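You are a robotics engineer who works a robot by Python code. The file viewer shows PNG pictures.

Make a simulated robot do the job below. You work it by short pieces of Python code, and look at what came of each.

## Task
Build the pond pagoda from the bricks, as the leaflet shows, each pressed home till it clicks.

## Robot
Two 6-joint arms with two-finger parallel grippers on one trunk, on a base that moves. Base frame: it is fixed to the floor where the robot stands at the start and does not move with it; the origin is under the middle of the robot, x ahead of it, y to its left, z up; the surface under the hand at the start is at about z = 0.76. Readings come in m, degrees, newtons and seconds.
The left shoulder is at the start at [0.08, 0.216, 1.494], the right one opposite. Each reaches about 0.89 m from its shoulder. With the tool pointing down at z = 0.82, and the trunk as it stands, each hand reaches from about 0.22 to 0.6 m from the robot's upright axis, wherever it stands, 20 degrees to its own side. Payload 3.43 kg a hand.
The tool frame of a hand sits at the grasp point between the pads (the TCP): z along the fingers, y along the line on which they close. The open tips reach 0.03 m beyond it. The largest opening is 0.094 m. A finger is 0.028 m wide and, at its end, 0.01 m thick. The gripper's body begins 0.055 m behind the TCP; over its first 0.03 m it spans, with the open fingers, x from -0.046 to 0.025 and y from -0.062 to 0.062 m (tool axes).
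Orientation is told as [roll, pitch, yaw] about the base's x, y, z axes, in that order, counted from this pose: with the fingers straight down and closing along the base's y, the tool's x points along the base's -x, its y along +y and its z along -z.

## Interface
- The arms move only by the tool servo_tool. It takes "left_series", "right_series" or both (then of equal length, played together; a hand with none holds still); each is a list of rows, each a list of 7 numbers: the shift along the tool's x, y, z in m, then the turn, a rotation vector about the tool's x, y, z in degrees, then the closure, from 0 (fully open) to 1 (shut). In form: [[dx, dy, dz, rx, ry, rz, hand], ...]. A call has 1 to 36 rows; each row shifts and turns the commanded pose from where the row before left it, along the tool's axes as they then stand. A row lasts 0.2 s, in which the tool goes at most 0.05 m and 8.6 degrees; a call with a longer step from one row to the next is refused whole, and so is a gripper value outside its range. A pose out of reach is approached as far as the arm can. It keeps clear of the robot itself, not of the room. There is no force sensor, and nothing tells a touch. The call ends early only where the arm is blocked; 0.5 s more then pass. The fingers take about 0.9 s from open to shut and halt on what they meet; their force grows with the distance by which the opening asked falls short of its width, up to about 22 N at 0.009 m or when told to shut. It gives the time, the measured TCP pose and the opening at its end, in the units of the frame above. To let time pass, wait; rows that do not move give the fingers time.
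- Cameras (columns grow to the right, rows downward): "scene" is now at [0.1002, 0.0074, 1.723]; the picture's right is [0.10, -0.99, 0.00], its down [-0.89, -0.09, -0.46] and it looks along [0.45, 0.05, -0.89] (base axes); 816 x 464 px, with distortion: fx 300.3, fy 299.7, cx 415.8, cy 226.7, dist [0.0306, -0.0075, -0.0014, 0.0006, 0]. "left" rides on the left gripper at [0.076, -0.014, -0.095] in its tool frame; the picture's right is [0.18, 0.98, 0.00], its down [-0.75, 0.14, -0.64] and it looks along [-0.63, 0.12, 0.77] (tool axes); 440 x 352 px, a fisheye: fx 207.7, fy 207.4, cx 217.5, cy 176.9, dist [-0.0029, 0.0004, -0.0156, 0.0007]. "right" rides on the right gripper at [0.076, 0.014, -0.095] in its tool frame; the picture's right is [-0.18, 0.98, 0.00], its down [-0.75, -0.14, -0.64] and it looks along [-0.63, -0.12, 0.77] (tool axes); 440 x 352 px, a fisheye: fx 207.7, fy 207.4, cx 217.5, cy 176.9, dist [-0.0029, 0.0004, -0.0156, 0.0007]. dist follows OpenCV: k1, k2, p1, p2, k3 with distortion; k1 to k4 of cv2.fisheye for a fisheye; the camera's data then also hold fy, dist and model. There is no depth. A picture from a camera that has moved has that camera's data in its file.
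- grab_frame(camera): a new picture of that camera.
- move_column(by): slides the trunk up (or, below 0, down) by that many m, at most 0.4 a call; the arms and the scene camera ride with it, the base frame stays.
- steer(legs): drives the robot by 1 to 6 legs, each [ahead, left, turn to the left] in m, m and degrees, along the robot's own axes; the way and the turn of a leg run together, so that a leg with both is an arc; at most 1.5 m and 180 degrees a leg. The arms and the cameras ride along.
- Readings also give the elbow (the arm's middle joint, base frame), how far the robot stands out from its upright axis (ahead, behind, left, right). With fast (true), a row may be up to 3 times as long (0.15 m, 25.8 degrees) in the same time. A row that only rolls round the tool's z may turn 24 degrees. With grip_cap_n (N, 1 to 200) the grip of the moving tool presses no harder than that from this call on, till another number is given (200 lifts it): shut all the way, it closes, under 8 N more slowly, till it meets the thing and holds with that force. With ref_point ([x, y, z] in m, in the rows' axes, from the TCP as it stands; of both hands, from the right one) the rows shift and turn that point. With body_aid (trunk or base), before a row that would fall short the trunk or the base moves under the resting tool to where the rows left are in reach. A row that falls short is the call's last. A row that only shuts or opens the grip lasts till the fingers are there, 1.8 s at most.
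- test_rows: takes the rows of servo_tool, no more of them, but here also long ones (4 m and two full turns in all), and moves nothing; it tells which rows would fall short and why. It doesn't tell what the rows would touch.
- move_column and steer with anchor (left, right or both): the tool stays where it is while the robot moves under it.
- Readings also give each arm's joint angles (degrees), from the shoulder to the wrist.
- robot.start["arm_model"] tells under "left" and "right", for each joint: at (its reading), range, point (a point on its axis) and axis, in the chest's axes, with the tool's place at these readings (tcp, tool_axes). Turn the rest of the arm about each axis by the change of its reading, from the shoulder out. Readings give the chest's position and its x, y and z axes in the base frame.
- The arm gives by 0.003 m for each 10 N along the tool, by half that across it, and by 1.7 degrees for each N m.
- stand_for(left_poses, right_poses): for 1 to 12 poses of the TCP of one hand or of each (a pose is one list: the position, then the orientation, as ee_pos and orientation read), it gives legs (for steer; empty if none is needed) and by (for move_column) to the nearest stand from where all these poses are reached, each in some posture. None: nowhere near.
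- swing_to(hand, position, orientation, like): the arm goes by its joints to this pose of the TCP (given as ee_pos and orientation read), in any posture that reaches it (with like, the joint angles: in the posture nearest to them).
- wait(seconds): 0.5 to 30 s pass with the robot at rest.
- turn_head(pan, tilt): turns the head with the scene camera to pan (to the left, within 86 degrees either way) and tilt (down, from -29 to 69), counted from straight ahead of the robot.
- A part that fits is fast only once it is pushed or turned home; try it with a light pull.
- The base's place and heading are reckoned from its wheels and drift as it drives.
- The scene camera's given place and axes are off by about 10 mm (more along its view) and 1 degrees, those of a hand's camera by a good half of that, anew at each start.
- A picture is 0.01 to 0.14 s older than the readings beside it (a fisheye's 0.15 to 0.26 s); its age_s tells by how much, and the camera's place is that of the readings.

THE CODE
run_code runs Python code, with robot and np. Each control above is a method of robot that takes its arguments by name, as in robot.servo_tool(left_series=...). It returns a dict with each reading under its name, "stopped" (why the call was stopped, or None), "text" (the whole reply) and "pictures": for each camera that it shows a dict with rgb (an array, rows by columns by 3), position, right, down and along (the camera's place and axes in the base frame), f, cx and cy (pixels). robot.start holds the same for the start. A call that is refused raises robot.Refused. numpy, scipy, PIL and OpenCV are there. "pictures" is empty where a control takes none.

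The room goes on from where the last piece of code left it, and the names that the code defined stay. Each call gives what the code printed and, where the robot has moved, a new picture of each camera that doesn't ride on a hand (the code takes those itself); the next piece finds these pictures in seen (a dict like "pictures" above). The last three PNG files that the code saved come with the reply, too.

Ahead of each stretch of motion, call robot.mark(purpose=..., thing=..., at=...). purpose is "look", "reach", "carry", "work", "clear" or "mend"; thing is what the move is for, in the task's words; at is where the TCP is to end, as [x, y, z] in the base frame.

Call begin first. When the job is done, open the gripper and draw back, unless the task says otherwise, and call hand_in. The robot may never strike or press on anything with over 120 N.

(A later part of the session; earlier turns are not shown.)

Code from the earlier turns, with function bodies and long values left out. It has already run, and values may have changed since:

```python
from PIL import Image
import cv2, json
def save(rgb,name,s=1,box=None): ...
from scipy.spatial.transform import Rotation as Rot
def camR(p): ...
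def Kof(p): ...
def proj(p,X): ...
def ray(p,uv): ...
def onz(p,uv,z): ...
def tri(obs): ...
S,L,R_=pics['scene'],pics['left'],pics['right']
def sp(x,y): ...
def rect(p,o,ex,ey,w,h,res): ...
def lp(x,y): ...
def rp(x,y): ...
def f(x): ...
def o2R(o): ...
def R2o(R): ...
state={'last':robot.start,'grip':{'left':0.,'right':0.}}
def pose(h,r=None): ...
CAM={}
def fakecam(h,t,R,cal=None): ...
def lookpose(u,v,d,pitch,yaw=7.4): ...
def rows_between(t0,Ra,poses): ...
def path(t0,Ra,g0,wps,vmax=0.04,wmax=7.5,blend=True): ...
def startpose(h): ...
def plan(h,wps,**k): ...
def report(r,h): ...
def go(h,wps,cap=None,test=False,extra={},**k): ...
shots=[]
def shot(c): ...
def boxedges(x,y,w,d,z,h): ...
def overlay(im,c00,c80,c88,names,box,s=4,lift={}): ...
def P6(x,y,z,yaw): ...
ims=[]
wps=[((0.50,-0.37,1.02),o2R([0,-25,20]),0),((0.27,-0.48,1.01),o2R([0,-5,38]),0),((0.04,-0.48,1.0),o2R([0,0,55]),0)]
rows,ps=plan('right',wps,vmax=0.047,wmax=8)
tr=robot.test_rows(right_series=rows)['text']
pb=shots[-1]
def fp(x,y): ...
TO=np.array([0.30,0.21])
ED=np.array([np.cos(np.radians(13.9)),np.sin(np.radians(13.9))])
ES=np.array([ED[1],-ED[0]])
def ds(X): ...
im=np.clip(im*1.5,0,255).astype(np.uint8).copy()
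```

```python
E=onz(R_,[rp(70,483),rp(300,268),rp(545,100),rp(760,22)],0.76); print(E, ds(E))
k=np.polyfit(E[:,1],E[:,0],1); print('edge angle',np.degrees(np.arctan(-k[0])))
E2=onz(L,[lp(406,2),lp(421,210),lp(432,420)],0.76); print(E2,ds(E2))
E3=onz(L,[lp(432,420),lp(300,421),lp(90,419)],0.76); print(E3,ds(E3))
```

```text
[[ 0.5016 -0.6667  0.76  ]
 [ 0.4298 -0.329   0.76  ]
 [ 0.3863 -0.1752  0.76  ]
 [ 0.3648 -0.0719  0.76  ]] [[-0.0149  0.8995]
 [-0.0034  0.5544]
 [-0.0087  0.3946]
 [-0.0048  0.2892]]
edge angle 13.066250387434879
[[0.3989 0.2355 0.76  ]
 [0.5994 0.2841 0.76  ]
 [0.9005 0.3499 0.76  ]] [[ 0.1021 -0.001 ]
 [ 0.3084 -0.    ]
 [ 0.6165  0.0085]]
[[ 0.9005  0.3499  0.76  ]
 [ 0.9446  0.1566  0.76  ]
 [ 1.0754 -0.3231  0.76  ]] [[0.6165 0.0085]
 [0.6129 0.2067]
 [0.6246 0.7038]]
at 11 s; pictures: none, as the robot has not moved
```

```python
TH=13.4; TO=np.array([0.297,0.21]); ED=np.array([np.cos(np.radians(TH)),np.sin(np.radians(TH))]); ES=np.array([ED[1],-ED[0]])
def W(d,s,z=None):
    v=TO+d*ED+s*ES; return v if z is None else np.r_[v,z]
def rot2(a): a=np.radians(a); return np.array([[np.cos(a),-np.sin(a)],[np.sin(a),np.cos(a)]])
x,y,hd=state['last']['robot x, y, heading']; th=TH-hd
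D=rot2(-hd)@(W(-0.28,0.445)-[x,y]); v=rot2(-th/2)@D/np.sinc(np.radians(th/2)/np.pi)
legs=[[float(v[0]),float(v[1]),float(th)],[0.10,0.0,0.0]]; print(legs)
robot.mark(purpose='reach',thing='grey slope brick',at=[0.515,-0.184,0.80])
r=robot.steer(legs=legs); state['last']=r; print(r['text']); print(ds(np.array(r['robot x, y, heading'])))
p=shot('left'); save(p['rgb'][::-1,::-1],'l.png',3)
p=shot('right'); save(np.clip(p['rgb']*1.5,0,255).astype(np.uint8)[::-1,::-1],'r.png',2)
```

```text
[[0.09778126221414497, -0.30241183024106677, 13.3], [0.1, 0.0, 0.0]]
clock: 14.0
left_ee_pos: [0.6852, 0.1244, 1.0584]
left_orientation: [-0.1, -0.2, 12.4]
left_gripper_width: 0.0941
left_joint angles: [9.0, 19.1, 0.0, 95.5, 0.0, -114.7, -9.0]
left_elbow: [0.403, 0.0174, 1.1655]
right_ee_pos: [0.3676, -0.7308, 0.9972]
right_orientation: [0.0, 0.0, 67.4]
right_gripper_width: 0.0941
right_joint angles: [98.9, -12.8, 0.0, 122.2, -0.1, -109.4, -153.9]
right_elbow: [0.3501, -0.4177, 1.1331]
trunk travel left (down, up): [-0.826, 0.014]
robot x, y, heading: [0.2309, -0.2721, 12.4]
stands out: [0.576, 0.388, 0.372, 0.56]
chest position: [0.2259, -0.2713, 1.4937]
chest axes: [[0.9766, 0.2149, 0.0016], [-0.2149, 0.9766, 0.0006], [-0.0015, -0.0009, 1.0]]
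head pan, tilt: [8.1, 61.9]
[[-0.176   0.4537]]
at 14 s; pictures: scene, l.png, r.png
```

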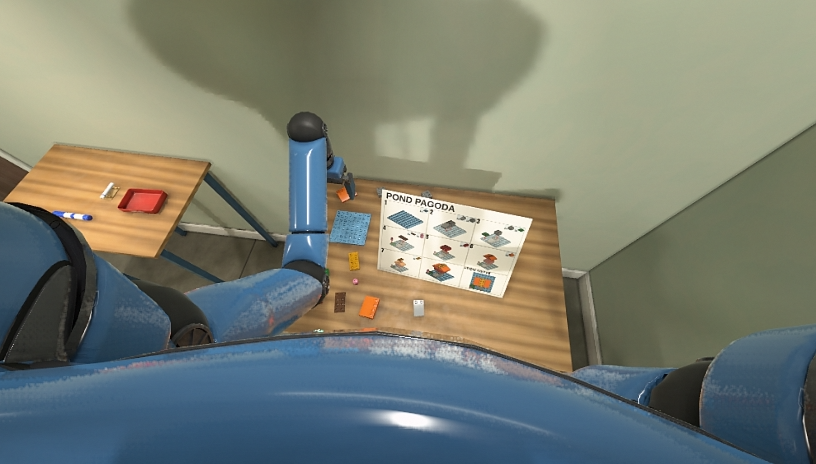

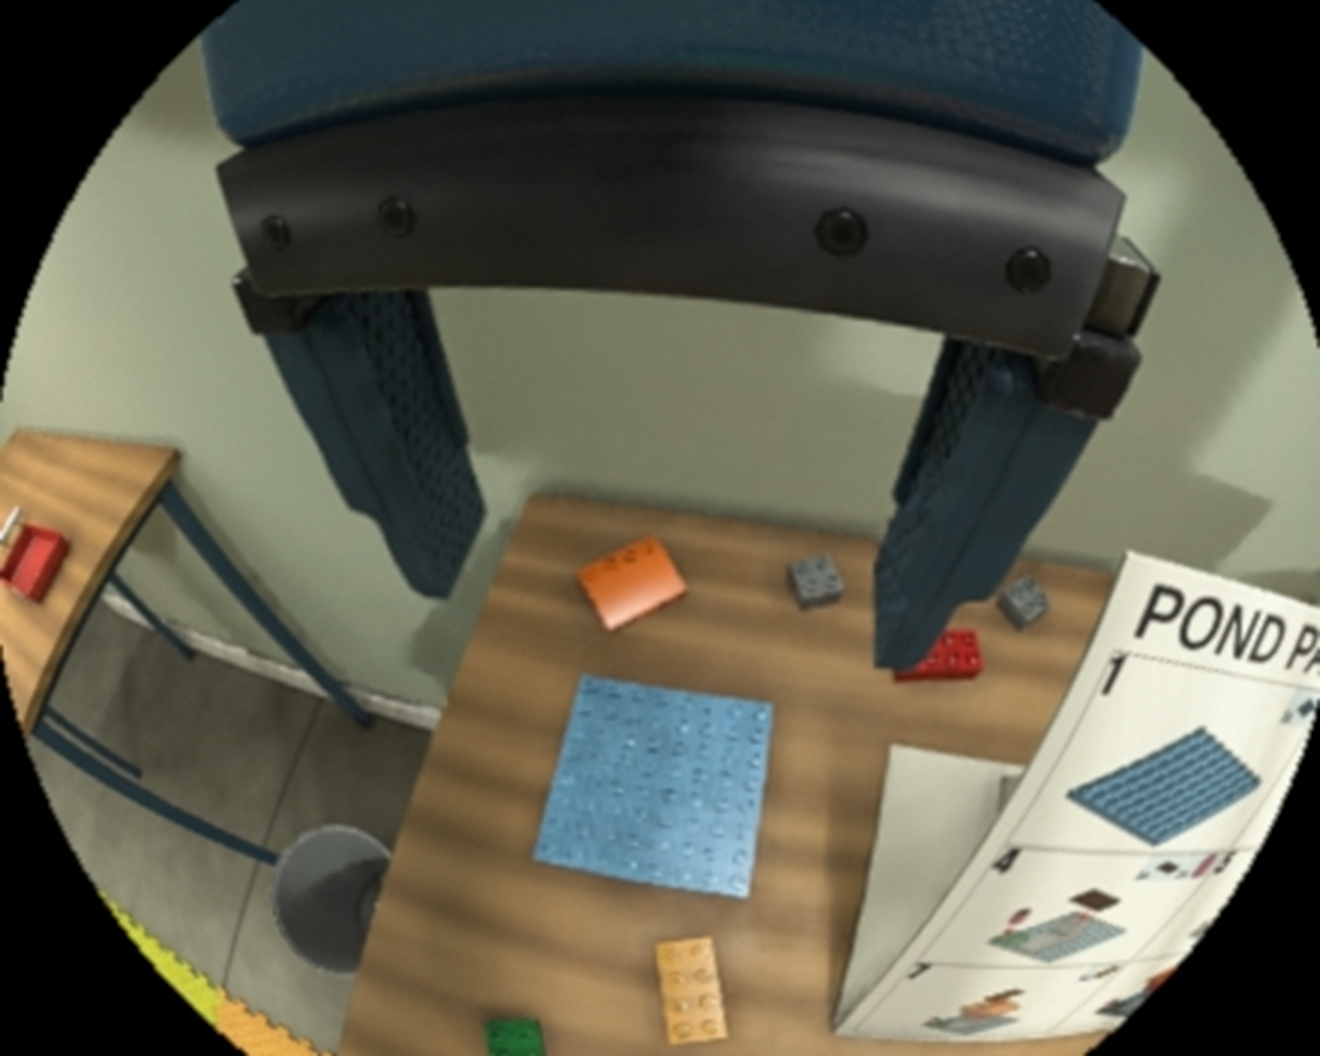

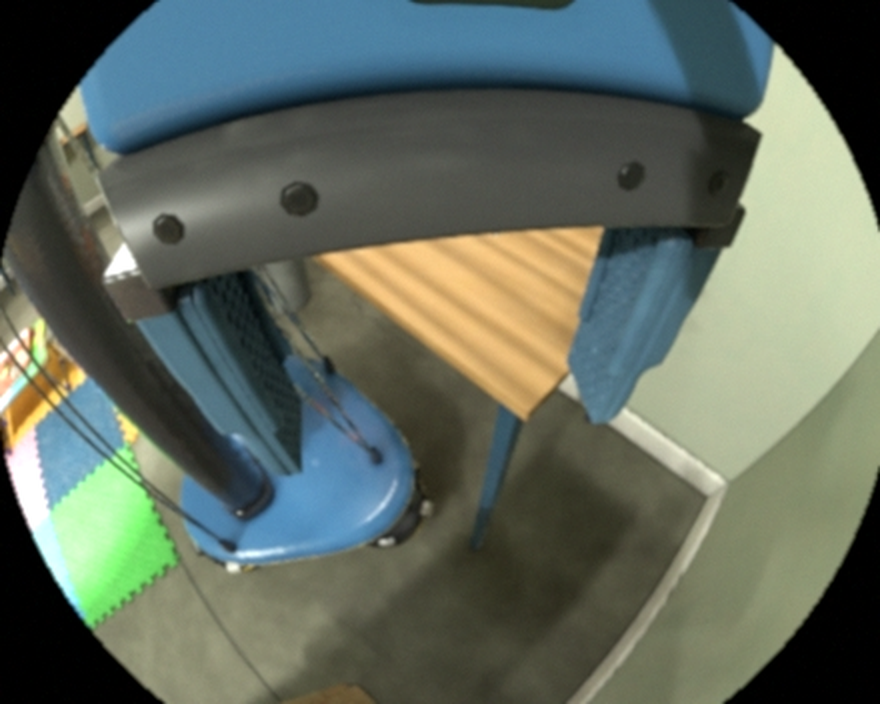

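```python
open('vis.py','w').write('''
import numpy as np, cv2
from scipy.spatial.transform import Rotation as Rot
G=dict(P=0.016,B=0.0192,PL=0.0064,SH=0.0034,SR=0.0048,GAP=0.0002,LIP=0.0034)
KIND={'base':(8,8,'PL','box'),'slope':(2,3,'B','sy'),'g1':(2,2,'B','box'),'g2':(2,2,'B','box'),'green':(2,2,'PL','box'),'brown':(4,2,'PL','box'),'pink':(1,1,'B','round'),
'redL':(2,4,'B','box'),'redR':(2,4,'B','box'),'orL':(4,3,'B','sy'),'orR':(4,3,'B','sy'),'yel':(2,4,'PL','box')}
# object frame: origin at the bottom centre; slopes are high at +y
def geom(name):
    nx,ny,h,k=KIND[name]; P=G['P']; H=G[h]; a=nx*P/2-G['GAP']; b=ny*P/2-G['GAP']; F=[]
    st=[((i-(nx-1)/2)*P,(j-(ny-1)/2)*P) for i in range(nx) for j in range(ny) if k!='sy' or j==ny-1]
    if k=='box':
        F=[([(-a,-b,H),(a,-b,H),(a,b,H),(-a,b,H)],0),([(-a,-b,0),(a,-b,0),(a,-b,H),(-a,-b,H)],1),([(a,-b,0),(a,b,0),(a,b,H),(a,-b,H)],2),([(a,b,0),(-a,b,0),(-a,b,H),(a,b,H)],3),([(-a,b,0),(-a,-b,0),(-a,-b,H),(-a,b,H)],4)]
    elif k=='sy':
        c=ny*P/2-P; l=G['LIP']
        F=[([(-a,c,H),(a,c,H),(a,b,H),(-a,b,H)],0),([(-a,-b,0),(a,-b,0),(a,-b,l),(-a,-b,l)],1),([(a,-b,0),(a,b,0),(a,b,H),(a,c,H),(a,-b,l)],2),([(a,b,0),(-a,b,0),(-a,b,H),(a,b,H)],3),([(-a,b,0),(-a,-b,0),(-a,-b,l),(-a,c,H),(-a,b,H)],4),([(-a,-b,l),(a,-b,l),(a,c,H),(-a,c,H)],5)]
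    else:
        t=np.linspace(0,2*np.pi,25); c=np.c_[a*np.cos(t),a*np.sin(t)]
        F=[([(x,y,H) for x,y in c[:-1]],0)]+[([(*c[i],0),(*c[i+1],0),(*c[i+1],H),(*c[i],H)],15+i//3) for i in range(24)]
    return [(np.array(v,float),l) for v,l in F],np.array(st),H
def dense(v,step=0.008):
    o=[]
    for a,b in zip(v,np.roll(v,-1,0)):
        n=max(1,int(np.ceil(np.linalg.norm(b-a)/step))); o.append(a+(b-a)*np.arange(n)[:,None]/n)
    return np.vstack(o)
def fish(p,c):
    d=p['dist']; r=np.hypot(c[...,0],c[...,1]); th=np.arctan2(r,c[...,2]); t2=th*th
    s=th*(1+t2*(d[0]+t2*(d[1]+t2*(d[2]+t2*d[3]))))/np.maximum(r,1e-12)
    return np.stack([p['f']*c[...,0]*s+p['cx'],p['fy']*c[...,1]*s+p['cy']],-1)
NL=24
def polys(p,name,T,camT):
    """visible polygons (pixels,label) in drawing order; T, camT 4x4 world poses"""
    M=np.linalg.inv(camT)@T; R,t=M[:3,:3],M[:3,3]; eye=-R.T@t
    F,st,H=geom(name); out=[]
    for v,l in F:
        n=np.cross(v[1]-v[0],v[2]-v[1])
        if n@(eye-v[0])>0: out.append((fish(p,dense(v)@R.T+t),l))
    st=st[np.argsort(-np.linalg.norm(st-eye[:2],axis=1))]
    a=np.linspace(0,2*np.pi,17); c=np.c_[np.cos(a),np.sin(a)]*G['SR']
    xy=st[:,None,:]+c[None]
    lo=fish(p,np.dstack([xy,np.full(xy.shape[:2],H)])@R.T+t); hi=fish(p,np.dstack([xy,np.full(xy.shape[:2],H+G['SH'])])@R.T+t)
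    for k,s in enumerate(st):
        for i in range(8):
            if c[2*i+1]@(eye[:2]-s)>-0.4*G['SR']*np.linalg.norm(eye[:2]-s):
                out.append((np.vstack([lo[k,2*i:2*i+3],hi[k,2*i:2*i+3][::-1]]),7+i))
        out.append((hi[k,:-1],6))
    return out
def order(objs,camT):
    return sorted(range(len(objs)),key=lambda i:(round(objs[i][1][2,3]/0.003),-np.linalg.norm(objs[i][1][:2,3]-camT[:2,3])))
def labels(p,objs,camT,roi,ss=5,od=None):
    x0,y0,x1,y1=roi; L=np.zeros(((y1-y0)*ss,(x1-x0)*ss),np.int32)
    for i in (od or order(objs,camT)):
        for uv,l in polys(p,objs[i][0],objs[i][1],camT):
            q=((uv-[x0-.5,y0-.5])*ss-.5)*16
            cv2.fillPoly(L,[np.round(q).astype(np.int32)],1+i*NL+l,8,4)
    return L
def cover(L,ids,ss,sig):
    h,w=L.shape[0]//ss,L.shape[1]//ss
    lut=np.full(max(L.max(),max(ids))+1,len(ids)); lut[ids]=np.arange(len(ids))
    pix=(np.arange(L.shape[0])//ss)[:,None]*w+(np.arange(L.shape[1])//ss)[None]
    C=np.bincount((lut[L]*(h*w)+pix).ravel(),minlength=(len(ids)+1)*h*w).reshape(-1,h,w)[:-1].astype(np.float32)/ss**2
    return np.stack([cv2.GaussianBlur(c,(0,0),sig) for c in C])
def Tof(t,R=np.eye(3)):
    T=np.eye(4); T[:3,:3]=R; T[:3,3]=t; return T
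def Tyaw(x,y,z,a): return Tof((x,y,z),Rot.from_euler('z',a,degrees=True).as_matrix())
def fit(p,fn,x0,steps,valid=None,sig=0.8,iters=8,prior=None,band=4,ss=5,only=None,verbose=False,cell=14):
    """fn(x)->(objs,camT). Fits x by comparing a flat-shaded rendering with the picture."""
    x=np.array(x0,float); steps=np.array(steps,float); img=p['rgb'].astype(np.float32)
    objs,cT=fn(x); od=order(objs,cT); sel=only if only is not None else range(len(objs))
    uv=np.vstack([u for i in sel for u,l in polys(p,objs[i][0],objs[i][1],cT)])
    roi=(int(max(0,uv[:,0].min()-12)),int(max(0,uv[:,1].min()-12)),int(min(440,uv[:,0].max()+13)),int(min(352,uv[:,1].max()+13)))
    I=img[roi[1]:roi[3],roi[0]:roi[2]]; h,w=I.shape[:2]
    V=np.ones((h,w),bool) if valid is None else valid[roi[1]:roi[3],roi[0]:roi[2]]>0
    for it in range(iters):
        objs,cT=fn(x); L=labels(p,objs,cT,roi,ss,od); ids=np.unique(np.r_[0,L.ravel()])
        C=cover(L,ids,ss,sig)
        own=np.isin((ids-1)//NL,list(sel))&(ids>0)
        m=(cv2.dilate((C[own].sum(0)>0.5).astype(np.uint8),np.ones((2*band+1,2*band+1),np.uint8))>0)&V
        Y=I[m]; A=C[:,m].T
        # colours per face, times a smooth field per class (background / each object top / sides)
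        cls=np.where(ids==0,0,1+((ids-1)//NL)*7+np.where(np.isin((ids-1)%NL,[1,2,3,4,5]),(ids-1)%NL,0))
        col=np.linalg.solve(A.T@A+1e-2*np.eye(len(ids)),A.T@Y+1e-2*Y.mean(0))
        fields={c:np.zeros((h,w,3),np.float32) for c in np.unique(cls)}
        Cc={c:C[cls==c].sum(0) for c in fields}
        wts=np.ones(len(Y))
        for k in range(3):
            res=I-np.tensordot(C,col,(0,0))-sum(Cc[c][...,None]*fields[c] for c in fields)
            for c in fields:
                wgt=(np.clip((Cc[c]-0.8)/0.2,0,1)**2*V).astype(np.float32); s_=3.0 if c==0 else 6.0
                fields[c]+=cv2.GaussianBlur(res*wgt[...,None],(0,0),s_)/(cv2.GaussianBlur(wgt,(0,0),s_)[...,None]+0.01)
            Yf=Y-sum(Cc[c][...,None]*fields[c] for c in fields)[m]
            col=np.linalg.solve(A.T@A+1e-2*np.eye(len(ids)),A.T@Yf+1e-2*Yf.mean(0))
        Fm=np.stack([col[k]+fields[cls[k]][m] for k in range(len(ids))]).astype(np.float32)
        model=lambda C_:np.einsum('kn,knc->nc',C_[:,m],Fm)
        M0=model(C); r=Y-M0; J=[]
        for k in range(len(x)):
            e=np.zeros(len(x)); e[k]=steps[k]
            J.append((model(cover(labels(p,*fn(x+e),roi,ss,od),ids,ss,sig))-model(cover(labels(p,*fn(x-e),roi,ss,od),ids,ss,sig)))/2)
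        J=np.stack(J,-1); rn=np.linalg.norm(r,axis=1); sc=max(np.median(rn)*2.5,8); wt=1/(1+(rn/sc)**2)
        # take out what the face colours could explain
        Aw=A*wt[:,None]; Pj=np.linalg.solve(A.T@Aw+1e-2*np.eye(len(ids)),Aw.T)
        J=J-np.einsum('nk,kcp->ncp',A,np.einsum('kn,ncp->kcp',Pj,J),optimize=True)
        s2=(wt*rn**2).sum()/wt.sum()*8
        Hs=np.einsum('n,ncp,ncq->pq',wt,J,J,optimize=True)/s2; g=np.einsum('n,ncp,nc->p',wt,J,r,optimize=True)/s2
        if prior is not None:
            pw=(steps/np.array(prior))**2; Hs=Hs+np.diag(pw); g=g-pw*(x-x0)/steps
        dx=np.linalg.solve(Hs+1e-6*np.eye(len(x)),g); dx=dx*1.2/max(1,np.abs(dx).max()/5); x=x+dx*steps
        if verbose: print(it,x,np.sqrt((rn**2).mean()))
        if np.abs(dx).max()<0.06: break
    cov=np.linalg.inv(Hs+1e-6*np.eye(len(x)))*np.outer(steps,steps)
    S=I.copy()*0.5; S[m]=M0
    return dict(x=x,sd=np.sqrt(np.diag(cov)),cov=cov,rms=float(np.sqrt((rn**2).mean())),roi=roi,syn=np.clip(S,0,255).astype(np.uint8),it=it)
def draw(p,objs,camT,roi,s=6,syn=None,gain=1.0,studs=True):
    x0,y0,x1,y1=roi; up=lambda a:cv2.resize(np.clip(a*gain,0,255).astype(np.uint8),None,fx=s,fy=s,interpolation=cv2.INTER_CUBIC)
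    a=up(p['rgb'][y0:y1,x0:x1].astype(np.float32)); b=a.copy()
    L=labels(p,objs,camT,roi,s); k=(L-1)%NL; L=np.where((L>0)&(k>=7)&(k<15),L-k+7,L); L=np.where((L>0)&(k>=15),L-k+15,L)
    e=np.zeros(L.shape,bool); e[1:]|=L[1:]!=L[:-1]; e[:,1:]|=L[:,1:]!=L[:,:-1]; b[e]=(b[e]*0.3+np.array([255,0,255])*0.7)
    o=[a,b]+([up(syn.astype(np.float32))] if syn is not None else [])
    return np.hstack([i[::-1,::-1] for i in o])
''')
import importlib,sys,time; sys.path.insert(0,'.'); import vis; importlib.reload(vis)
from vis import Tof,Tyaw
def camT(p): return Tof(p['position'],camR(p))
pl0=shots[-2]; assert pl0['cam']=='left'
def fp3(x,y): return (440-x/3-.5,352-y/3-.5)
c=onz(pl0,[fp3(*u) for u in [(534,859),(748,896),(774,704),(583,675)]],0.7664); print(c,np.linalg.norm(c-np.roll(c,1,0),axis=1),ds(c))
for n,u,z in [('or1',(632,582),.772),('g',(815,575),.779),('gh',(1024,598),.779),('red2 corners',(984,672),.76),('red2 c',(893,681),.76),('red2 top',(975,630),.779),('leaf back',(891,745),.762),('leaf BL',(836,1030),.762)]:
    X=onz(pl0,[fp3(*u)],z); print(n,X[0],ds(X)[0])
X,e=tri([(pl0,fp3(1128,551)),(L,lp(73,478))]); print('TL',X,e,ds(X))
def valid_open():
    m=np.zeros((352,440),np.uint8); cv2.circle(m,(218,177),214,1,-1)
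    poly=[(190,0),(205,150),(225,290),(262,350),(345,515),(370,530),(415,602),(452,606),(494,515),(476,435),(436,298),(680,303),(936,340),(886,495),(866,570),(868,676),(918,676),(962,615),(1000,602),(1102,425),(1146,400),(1168,270),(1130,190),(1160,0)]
    cv2.fillPoly(m,[np.round(np.array([fp3(*u) for u in poly])).astype(np.int32)],0); return m
VO=valid_open()
t0=time.time(); cT=camT(pl0)
fn=lambda x:([('base',Tyaw(x[0],x[1],x[2],x[3]))],cT)
m=c.mean(0); f_=vis.fit(pl0,fn,[m[0],m[1],0.76,13.4-90],[3e-4,3e-4,1e-3,0.3],valid=VO,verbose=True); print(f_['sd'],time.time()-t0)
Image.fromarray(vis.draw(pl0,*fn(f_['x']),f_['roi'],6,f_['syn'])).save('f.png')
```

```text
[[0.6369 0.1904 0.7664]
 [0.6673 0.0632 0.7664]
 [0.796  0.0915 0.7664]
 [0.7658 0.2202 0.7664]] [0.1323 0.1308 0.1317 0.1322] [[0.3261 0.0978]
 [0.3262 0.2286]
 [0.458  0.2309]
 [0.4584 0.0987]]
or1 [0.8474 0.2202 0.772 ] [0.5378 0.1176]
g [0.9017 0.0941 0.779 ] [0.5614 0.2529]
gh [ 0.945  -0.0781  0.779 ] [0.5636 0.4304]
red2 corners [ 0.878  -0.0564  0.76  ] [0.5034 0.3938]
red2 c [0.8464 0.0141 0.76  ] [0.489  0.3179]
red2 top [ 0.899  -0.0374  0.779 ] [0.5283 0.3802]
leaf back [0.7962 0.0047 0.762 ] [0.4381 0.3154]
leaf BL [ 0.6016 -0.0194  0.762 ] [0.2432 0.2938]
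TL [ 0.7606 -0.0035  1.0274] [array([0.6, 1.3]), array([-0.5, -0.7])] [[0.4015 0.3152]]
0 [  0.7163   0.1409   0.7626 -76.7548] 14.459997
1 [  0.7159   0.1407   0.7647 -76.9275] 13.388367
2 [  0.7156   0.1406   0.7664 -77.0238] 12.515294
3 [  0.7152   0.1405   0.7677 -77.1241] 12.0063
4 [  0.715    0.1405   0.7686 -77.2024] 11.457768
5 [  0.7146   0.1405   0.7695 -77.2219] 11.283285
6 [  0.7143   0.1405   0.77   -77.2165] 11.015231
7 [  0.7141   0.1405   0.7705 -77.1821] 10.880069
[0.0001 0.0001 0.0003 0.0582] 3.155836343765259
at 14 s; pictures: f.png
```

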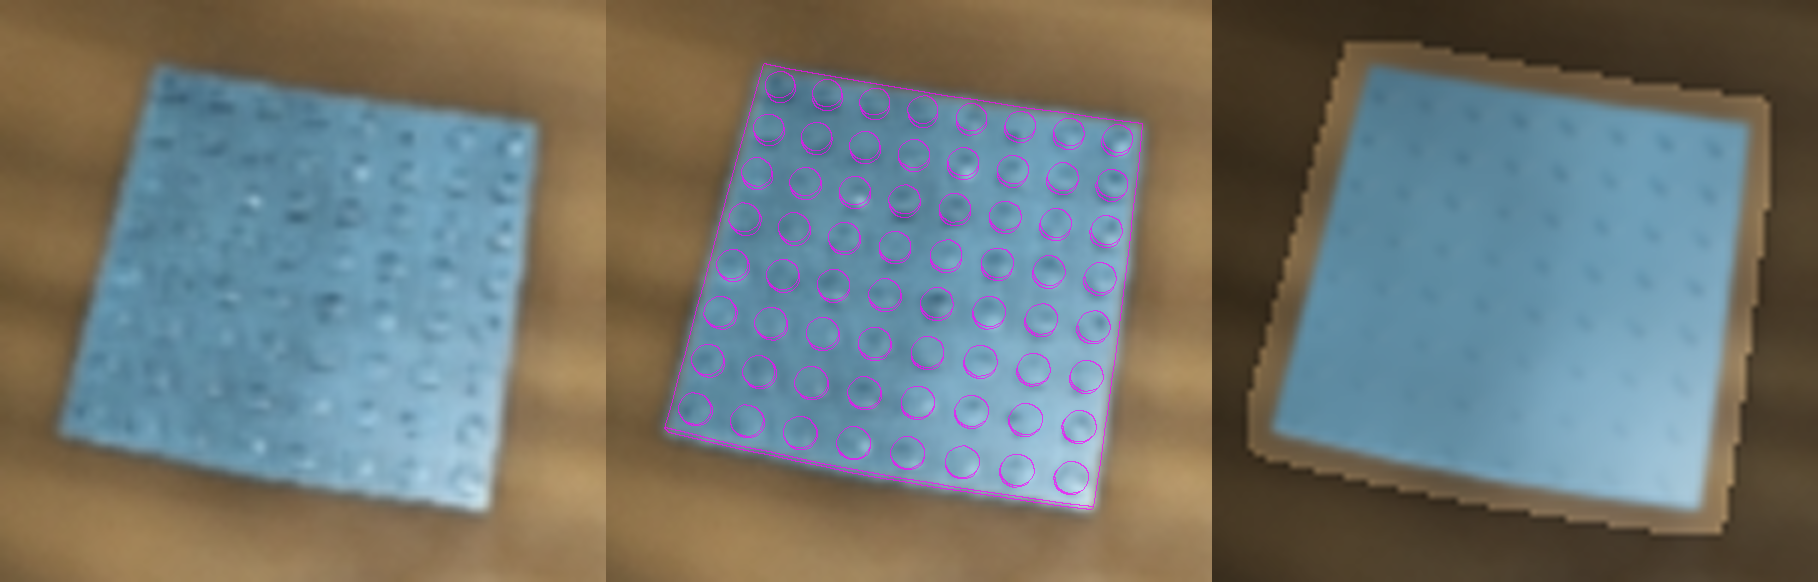

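```python
pr1=shots[-1]
def enh(p,box,s,g=2.0):
    a=p['rgb'][::-1,::-1].astype(np.float32); a=255*(np.clip(a*g/255,0,1))**0.8
    return np.array(Image.fromarray(a.astype(np.uint8)).crop(box).resize(((box[2]-box[0])*s,(box[3]-box[1])*s),Image.BICUBIC))
Image.fromarray(np.hstack([enh(pb,(100,120,220,250),8,1.6),enh(pr1,(100,120,220,250),8,1.6)])).save('a.png')
Image.fromarray(np.hstack([enh(pb,(0,40,130,290),5,1.6),enh(pr1,(0,40,130,290),5,1.6)])).save('b.png')
```

```text
at 14 s; pictures: a.png, b.png
```

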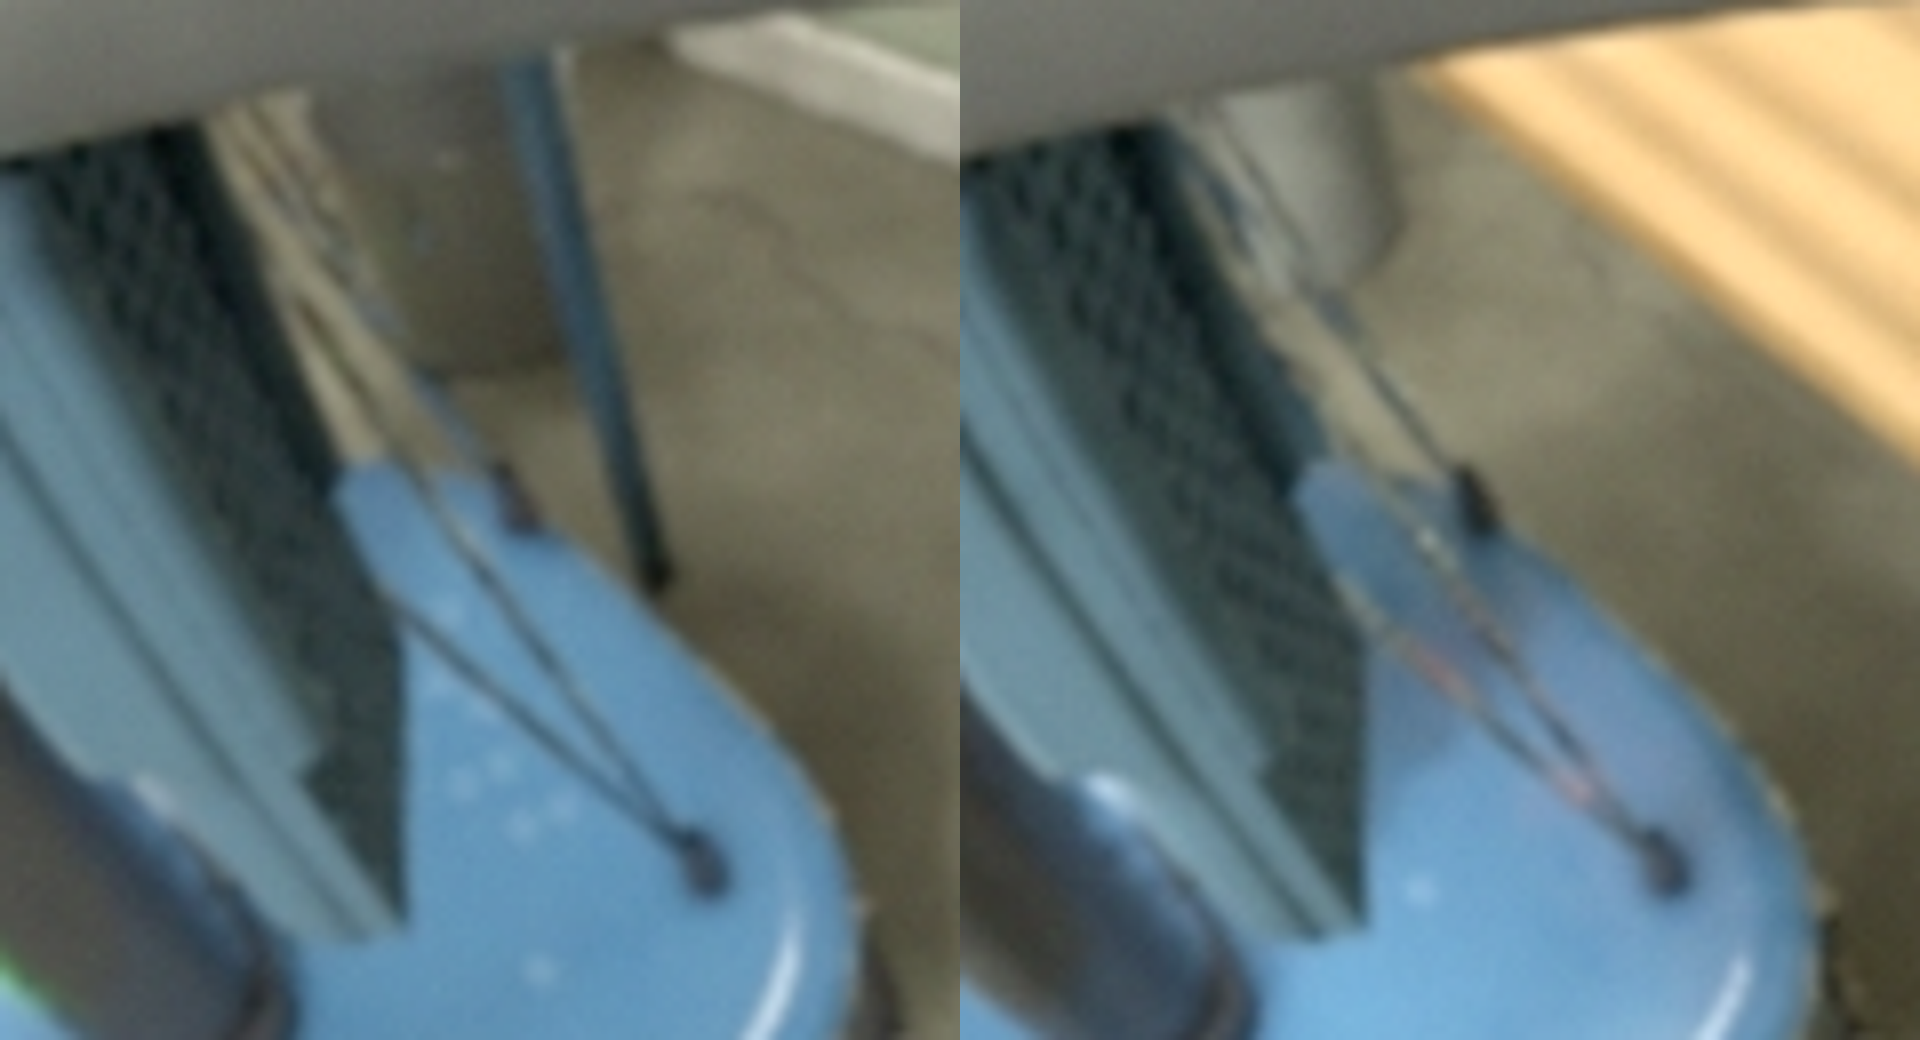

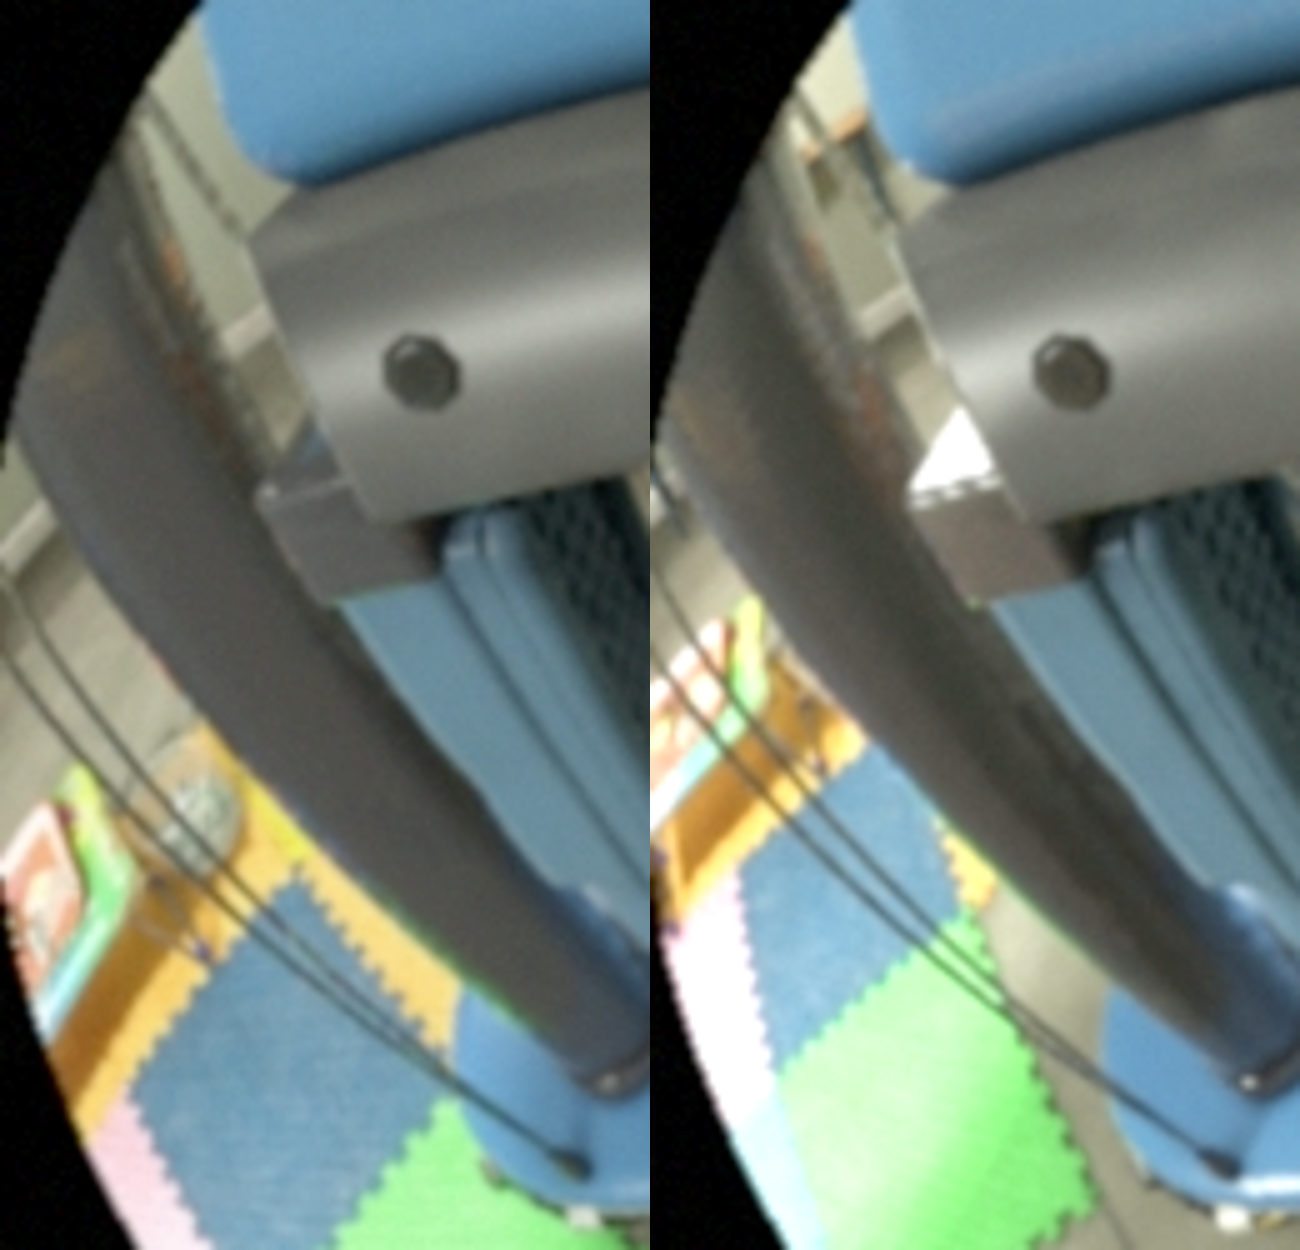

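```python
def ap(x,y): return (440-(100+x/8)-.5,352-(120+y/8)-.5)
def bp(x,y): return (440-(x/5)-.5,352-(40+y/5)-.5)
mir=np.array([1,-1,1]); o1=pb['position']-np.array([0.0003,0.0004,0]); o2=o1*mir
def tri2(oa,ra,ob,rb):
    A=sum(np.eye(3)-np.outer(r,r) for r in (ra,rb)); b=(np.eye(3)-np.outer(ra,ra))@oa+(np.eye(3)-np.outer(rb,rb))@ob; return np.linalg.solve(A,b)
an=tri2(o1,ray(pb,[ap(685,845)])[0],o2,ray(pb,[ap(500,470)])[0]*mir); print('anchor',an)
for nm,uv in (('w1',ap(400,610)),('w2',ap(310,310)),('w2top',bp(160,110))):
    rr=ray(pb,[uv])[0]; n=np.cross(an-o1,rr)
    # where this wire's plane cuts the column's axis region x=-0.12,y=0
    for xx in (-0.14,-0.08): z=(n@o1-n[0]*xx)/n[2]; print(nm,xx,z)
for uv in (ap(230,115),ap(265,110)):
    rr=ray(pb,[uv])[0]; n=np.cross(an*mir-o1,rr)
    for xx in (-0.14,-0.08): z=(n@o1-n[0]*xx)/n[2]; print('left',xx,z)
for uv in (bp(20,430),bp(110,150),bp(240,480),bp(100,570),bp(545,1040),bp(565,1160)):
    rr=ray(pb,[uv])[0]; print('column edge',o1+rr*(-o1[1]/rr[1]))
```

```text
anchor [ 0.1915 -0.1391  0.2772]
w1 -0.14 1.013056714773764
w1 -0.08 0.8614217542428025
w2 -0.14 1.7346329772982703
w2 -0.08 1.4759857264243186
w2top -0.14 1.334285617641429
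w2top -0.08 1.1350112842464422
left -0.14 3.100113225182133
left -0.08 2.5483128686889853
left -0.14 5.325863333405451
left -0.08 4.311417885792075
column edge [-0.1899  0.      0.9689]
column edge [-0.0878  0.      1.0592]
column edge [-0.0949  0.      0.8636]
column edge [-0.1904  0.      0.8743]
column edge [-0.1872  0.      0.2842]
column edge [-0.2856  0.      0.0825]
at 14 s; pictures: none, as the robot has not moved
```

```python
robot.mark(purpose='reach',thing='grey slope brick',at=[0.515,-0.184,0.80])
r=robot.move_column(by=-0.14); state['last']=r; print(r['text'])
pl1=shot('left'); save(pl1['rgb'][::-1,::-1],'l.png',3)
def toolT(p,h='left'):
    M=camR(p)@CAM[h][1].T; return Tof(p['position']-M@CAM[h][0],M)
for p in (pl0,pl1): T=toolT(p); print(T[:3,3],R2o(T[:3,:3]),p['read']['left_ee_pos'],p['read']['left_orientation'])
```

```text
clock: 16.3
left_ee_pos: [0.6864, 0.1252, 0.9183]
left_orientation: [-0.1, -0.1, 12.4]
left_gripper_width: 0.0941
left_joint angles: [9.0, 19.0, 0.0, 95.4, 0.0, -114.4, -9.0]
left_elbow: [0.4058, 0.0148, 1.0279]
right_ee_pos: [0.3697, -0.7302, 0.8585]
right_orientation: [0.0, 0.0, 67.3]
right_gripper_width: 0.0941
right_joint angles: [98.9, -12.9, 0.0, 122.0, -0.1, -109.1, -153.9]
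right_elbow: [0.3504, -0.4143, 0.9931]
trunk travel left (down, up): [-0.686, 0.154]
robot x, y, heading: [0.2312, -0.2719, 12.4]
stands out: [0.578, 0.388, 0.372, 0.56]
chest position: [0.2288, -0.2676, 1.3559]
chest axes: [[0.9766, 0.215, 0.0], [-0.215, 0.9766, 0.0], [0.0, 0.0, 1.0]]
head pan, tilt: [8.1, 62.0]
[0.6853 0.1232 1.0597] [ 0.0287 -0.0772 12.3104] [0.6852, 0.1244, 1.0584] [-0.1, -0.2, 12.4]
[0.6861 0.1235 0.9181] [-0.0116 -0.0626 12.2541] [0.6864, 0.1252, 0.9183] [-0.1, -0.1, 12.4]
at 16 s; pictures: scene, l.png
```

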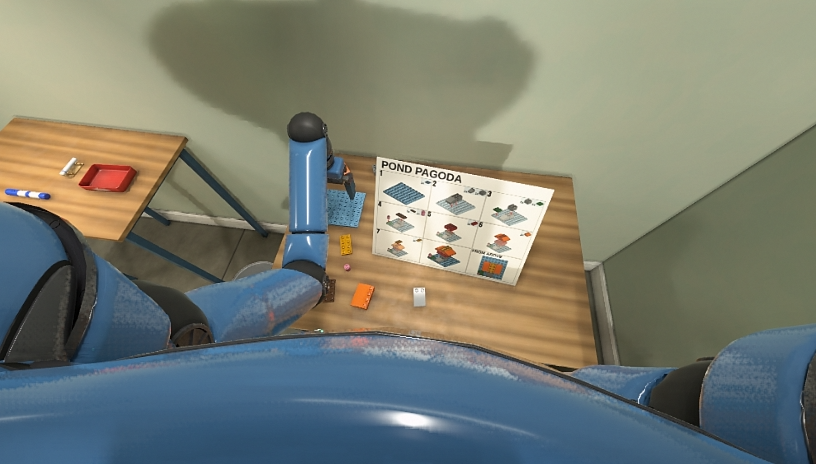

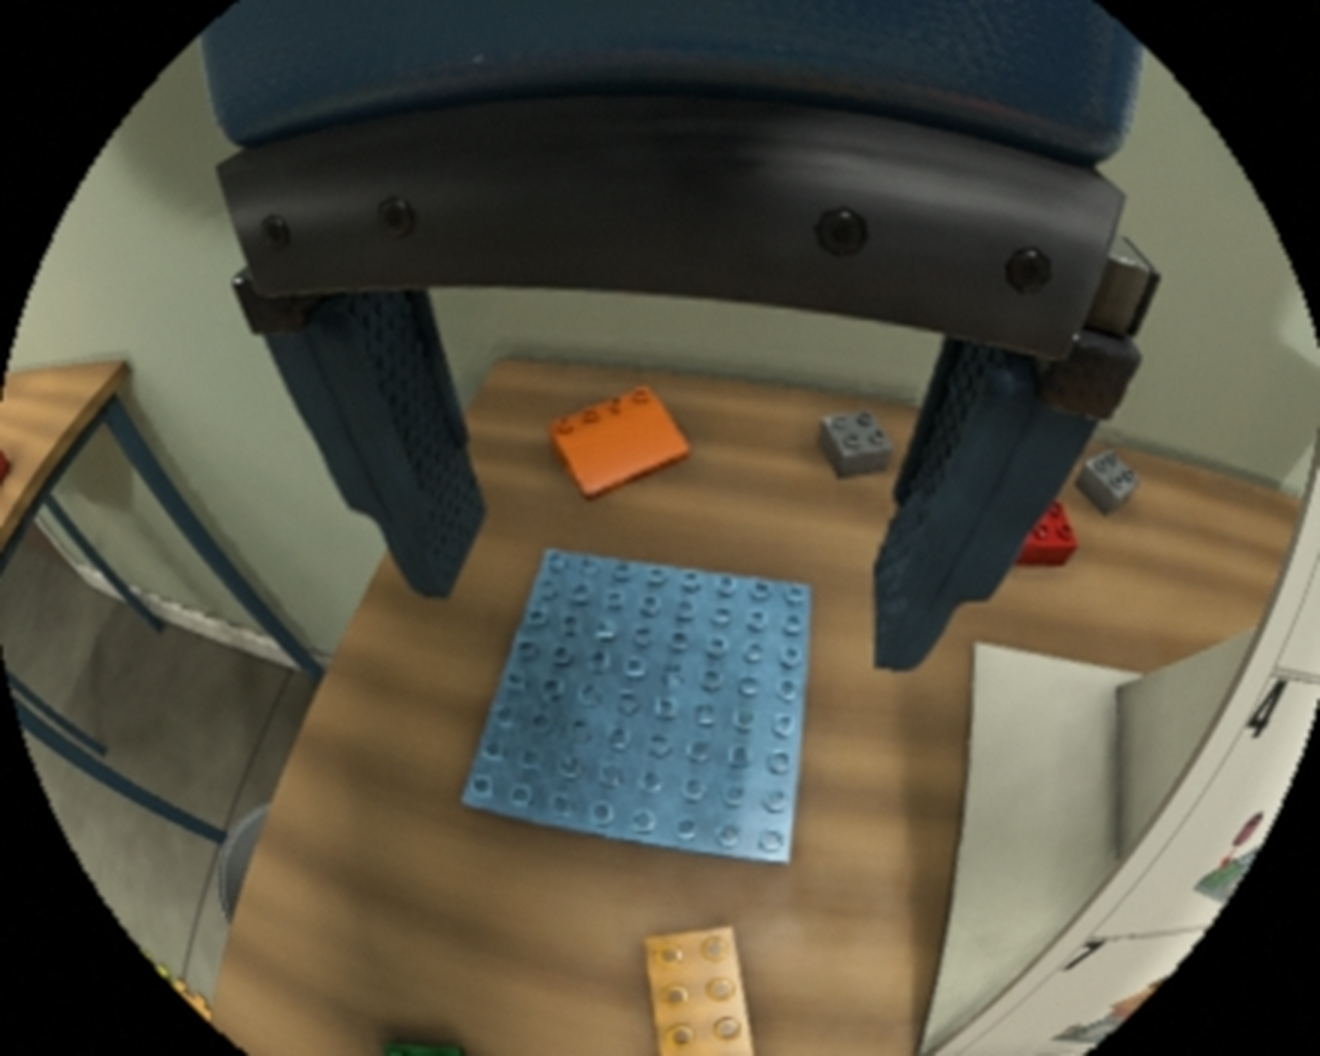

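```python
src=open('vis.py').read().replace("dx=dx*1.2/max(1,np.abs(dx).max()/5)","dx=dx*1.6/max(1,np.abs(dx).max()/5)")
open('vis.py','w').write(src); importlib.reload(vis)
def T6(x): return Tof(x[:3],Rot.from_euler('xyz',x[3:6],degrees=True).as_matrix())
res=[]
for p in (pl0,pl1):
    cT=camT(p); fn=lambda x:([('base',T6(x))],cT)
    t0=time.time()
    f_=vis.fit(p,fn,[0.714,0.1405,0.771,0,0,-77.2],[3e-4,3e-4,7e-4,0.8,0.8,0.3],valid=VO,iters=14); print(f_['x'],f_['sd'],f_['rms'],f_['it'],time.time()-t0); res.append(f_)
Image.fromarray(vis.draw(p,*fn(f_['x']),f_['roi'],5,f_['syn'])).save('f.png')
```

```text
Traceback (most recent call last):
  File "code21", line 3, in <module>
    open('vis.py','w').write(src); importlib.reload(vis)
                                   ~~~~~~~~~~~~~~~~^^^^^
ImportError: module vis not in sys.modules
at 16 s; pictures: none, as the robot has not moved
```

```python
import types
def loadvis():
    global vis
    g=dict(vis.G) if 'vis' in globals() else None
    vis=types.ModuleType('vis'); exec(open('vis.py').read(),vis.__dict__)
    if g: vis.G.update(g)
loadvis()
def T6(x): return Tof(x[:3],Rot.from_euler('xyz',x[3:6],degrees=True).as_matrix())
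res=[]
for p in (pl0,pl1):
    cT=camT(p); fn=lambda x:([('base',T6(x))],cT)
    t0=time.time()
    f_=vis.fit(p,fn,[0.714,0.1405,0.771,0,0,-77.2],[3e-4,3e-4,7e-4,0.8,0.8,0.3],valid=VO,iters=14); print(f_['x'],f_['sd'],f_['rms'],f_['it'],time.time()-t0); res.append(f_)
Image.fromarray(vis.draw(p,*fn(f_['x']),f_['roi'],5,f_['syn'])).save('f.png')
import os,shutil; print(os.cpu_count(), shutil.which('gcc'))
```

```text
[  0.7127   0.1403   0.7727   0.8071  -0.499  -77.0994] [0.0001 0.0001 0.0002 0.2998 0.266  0.0768] 10.590356826782227 13 5.5134265422821045
[  0.7126   0.1418   0.7687   1.109   -0.223  -76.9901] [0.0001 0.     0.0002 0.1346 0.1874 0.0538] 14.703191757202148 10 4.2017717361450195
2 None
at 16 s; pictures: none, as the robot has not moved
```

View /workdir/runs/start0/f.png

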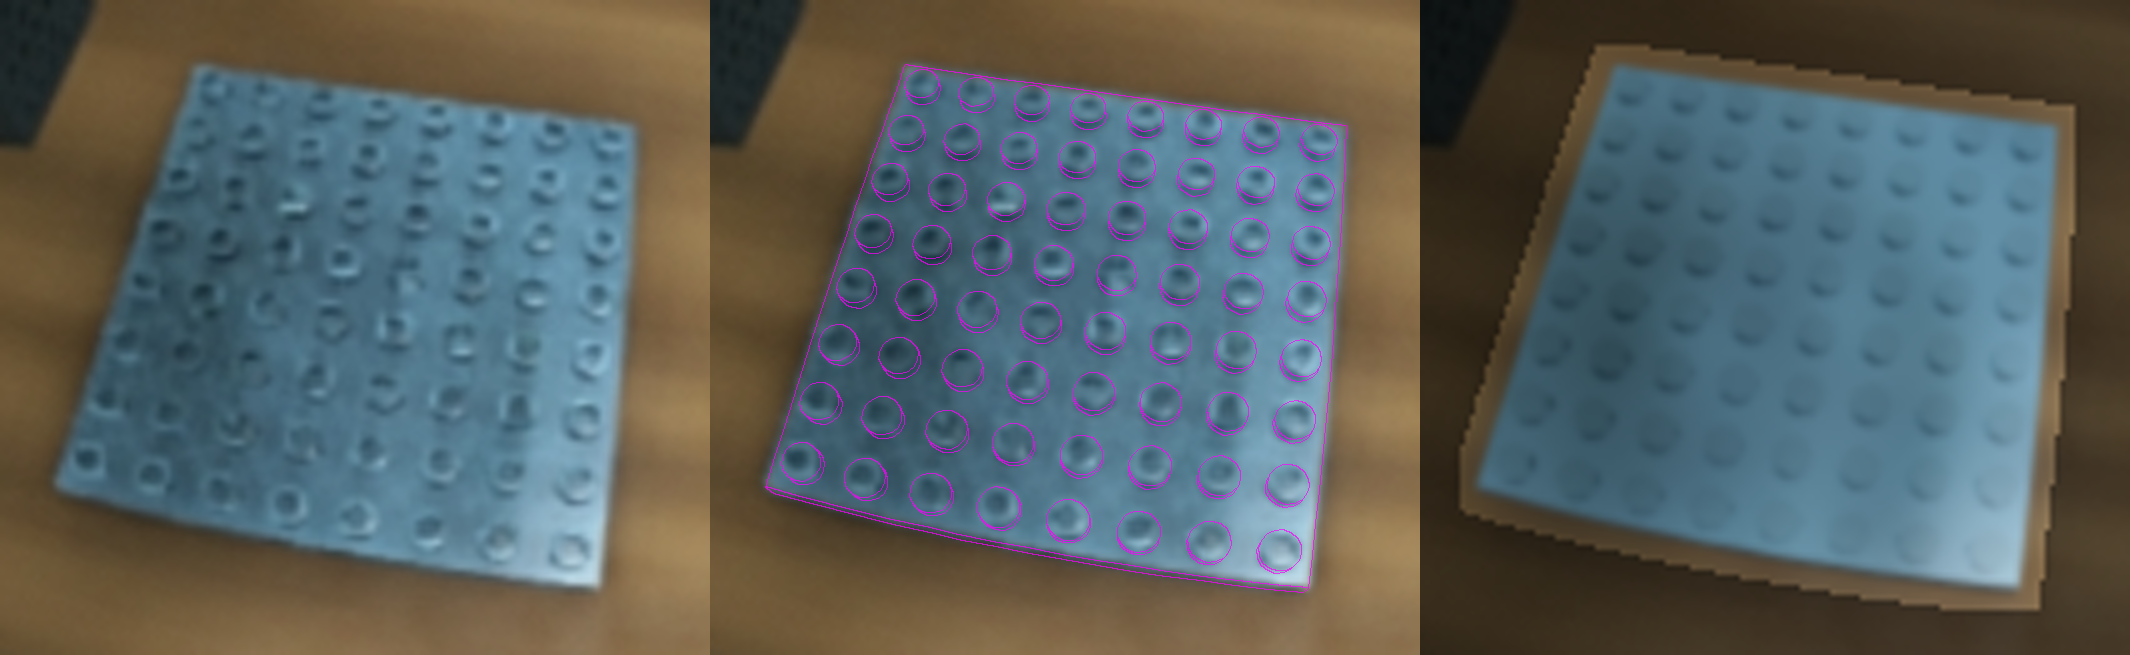

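```python
def crop(p,box,s,g=1.0,gam=1.0,grid=10):
    """box in flipped pixel coordinates"""
    a=p['rgb'][::-1,::-1].astype(np.float32); a=255*(np.clip(a*g/255,0,1))**gam
    im=cv2.resize(a[box[1]:box[3],box[0]:box[2]].astype(np.uint8),None,fx=s,fy=s,interpolation=cv2.INTER_CUBIC)
    if grid:
        for x in range(-(-box[0]//grid)*grid,box[2],grid): cv2.line(im,((x-box[0])*s,0),((x-box[0])*s,8),(255,255,0),1); cv2.putText(im,str(x),((x-box[0])*s-12,20),0,0.4,(255,255,0))
        for y in range(-(-box[1]//grid)*grid,box[3],grid): cv2.line(im,(0,(y-box[1])*s),(8,(y-box[1])*s),(255,255,0),1); cv2.putText(im,str(y),(10,(y-box[1])*s+4),0,0.4,(255,255,0))
    return im
avg=dict(pl1); avg['rgb']=((pl0['rgb'].astype(float)+pl1['rgb']+L['rgb'])/3).astype(np.uint8)
nimg=[0]
def show(a):
    nimg[0]+=1; Image.fromarray(a).save(f'v{nimg[0]}.png')
show(crop(avg,(70,80,180,210),9,2.0,0.8)); show(crop(avg,(280,100,390,230),9,2.0,0.8))
```

```text
at 16 s; pictures: v1.png, v2.png
```

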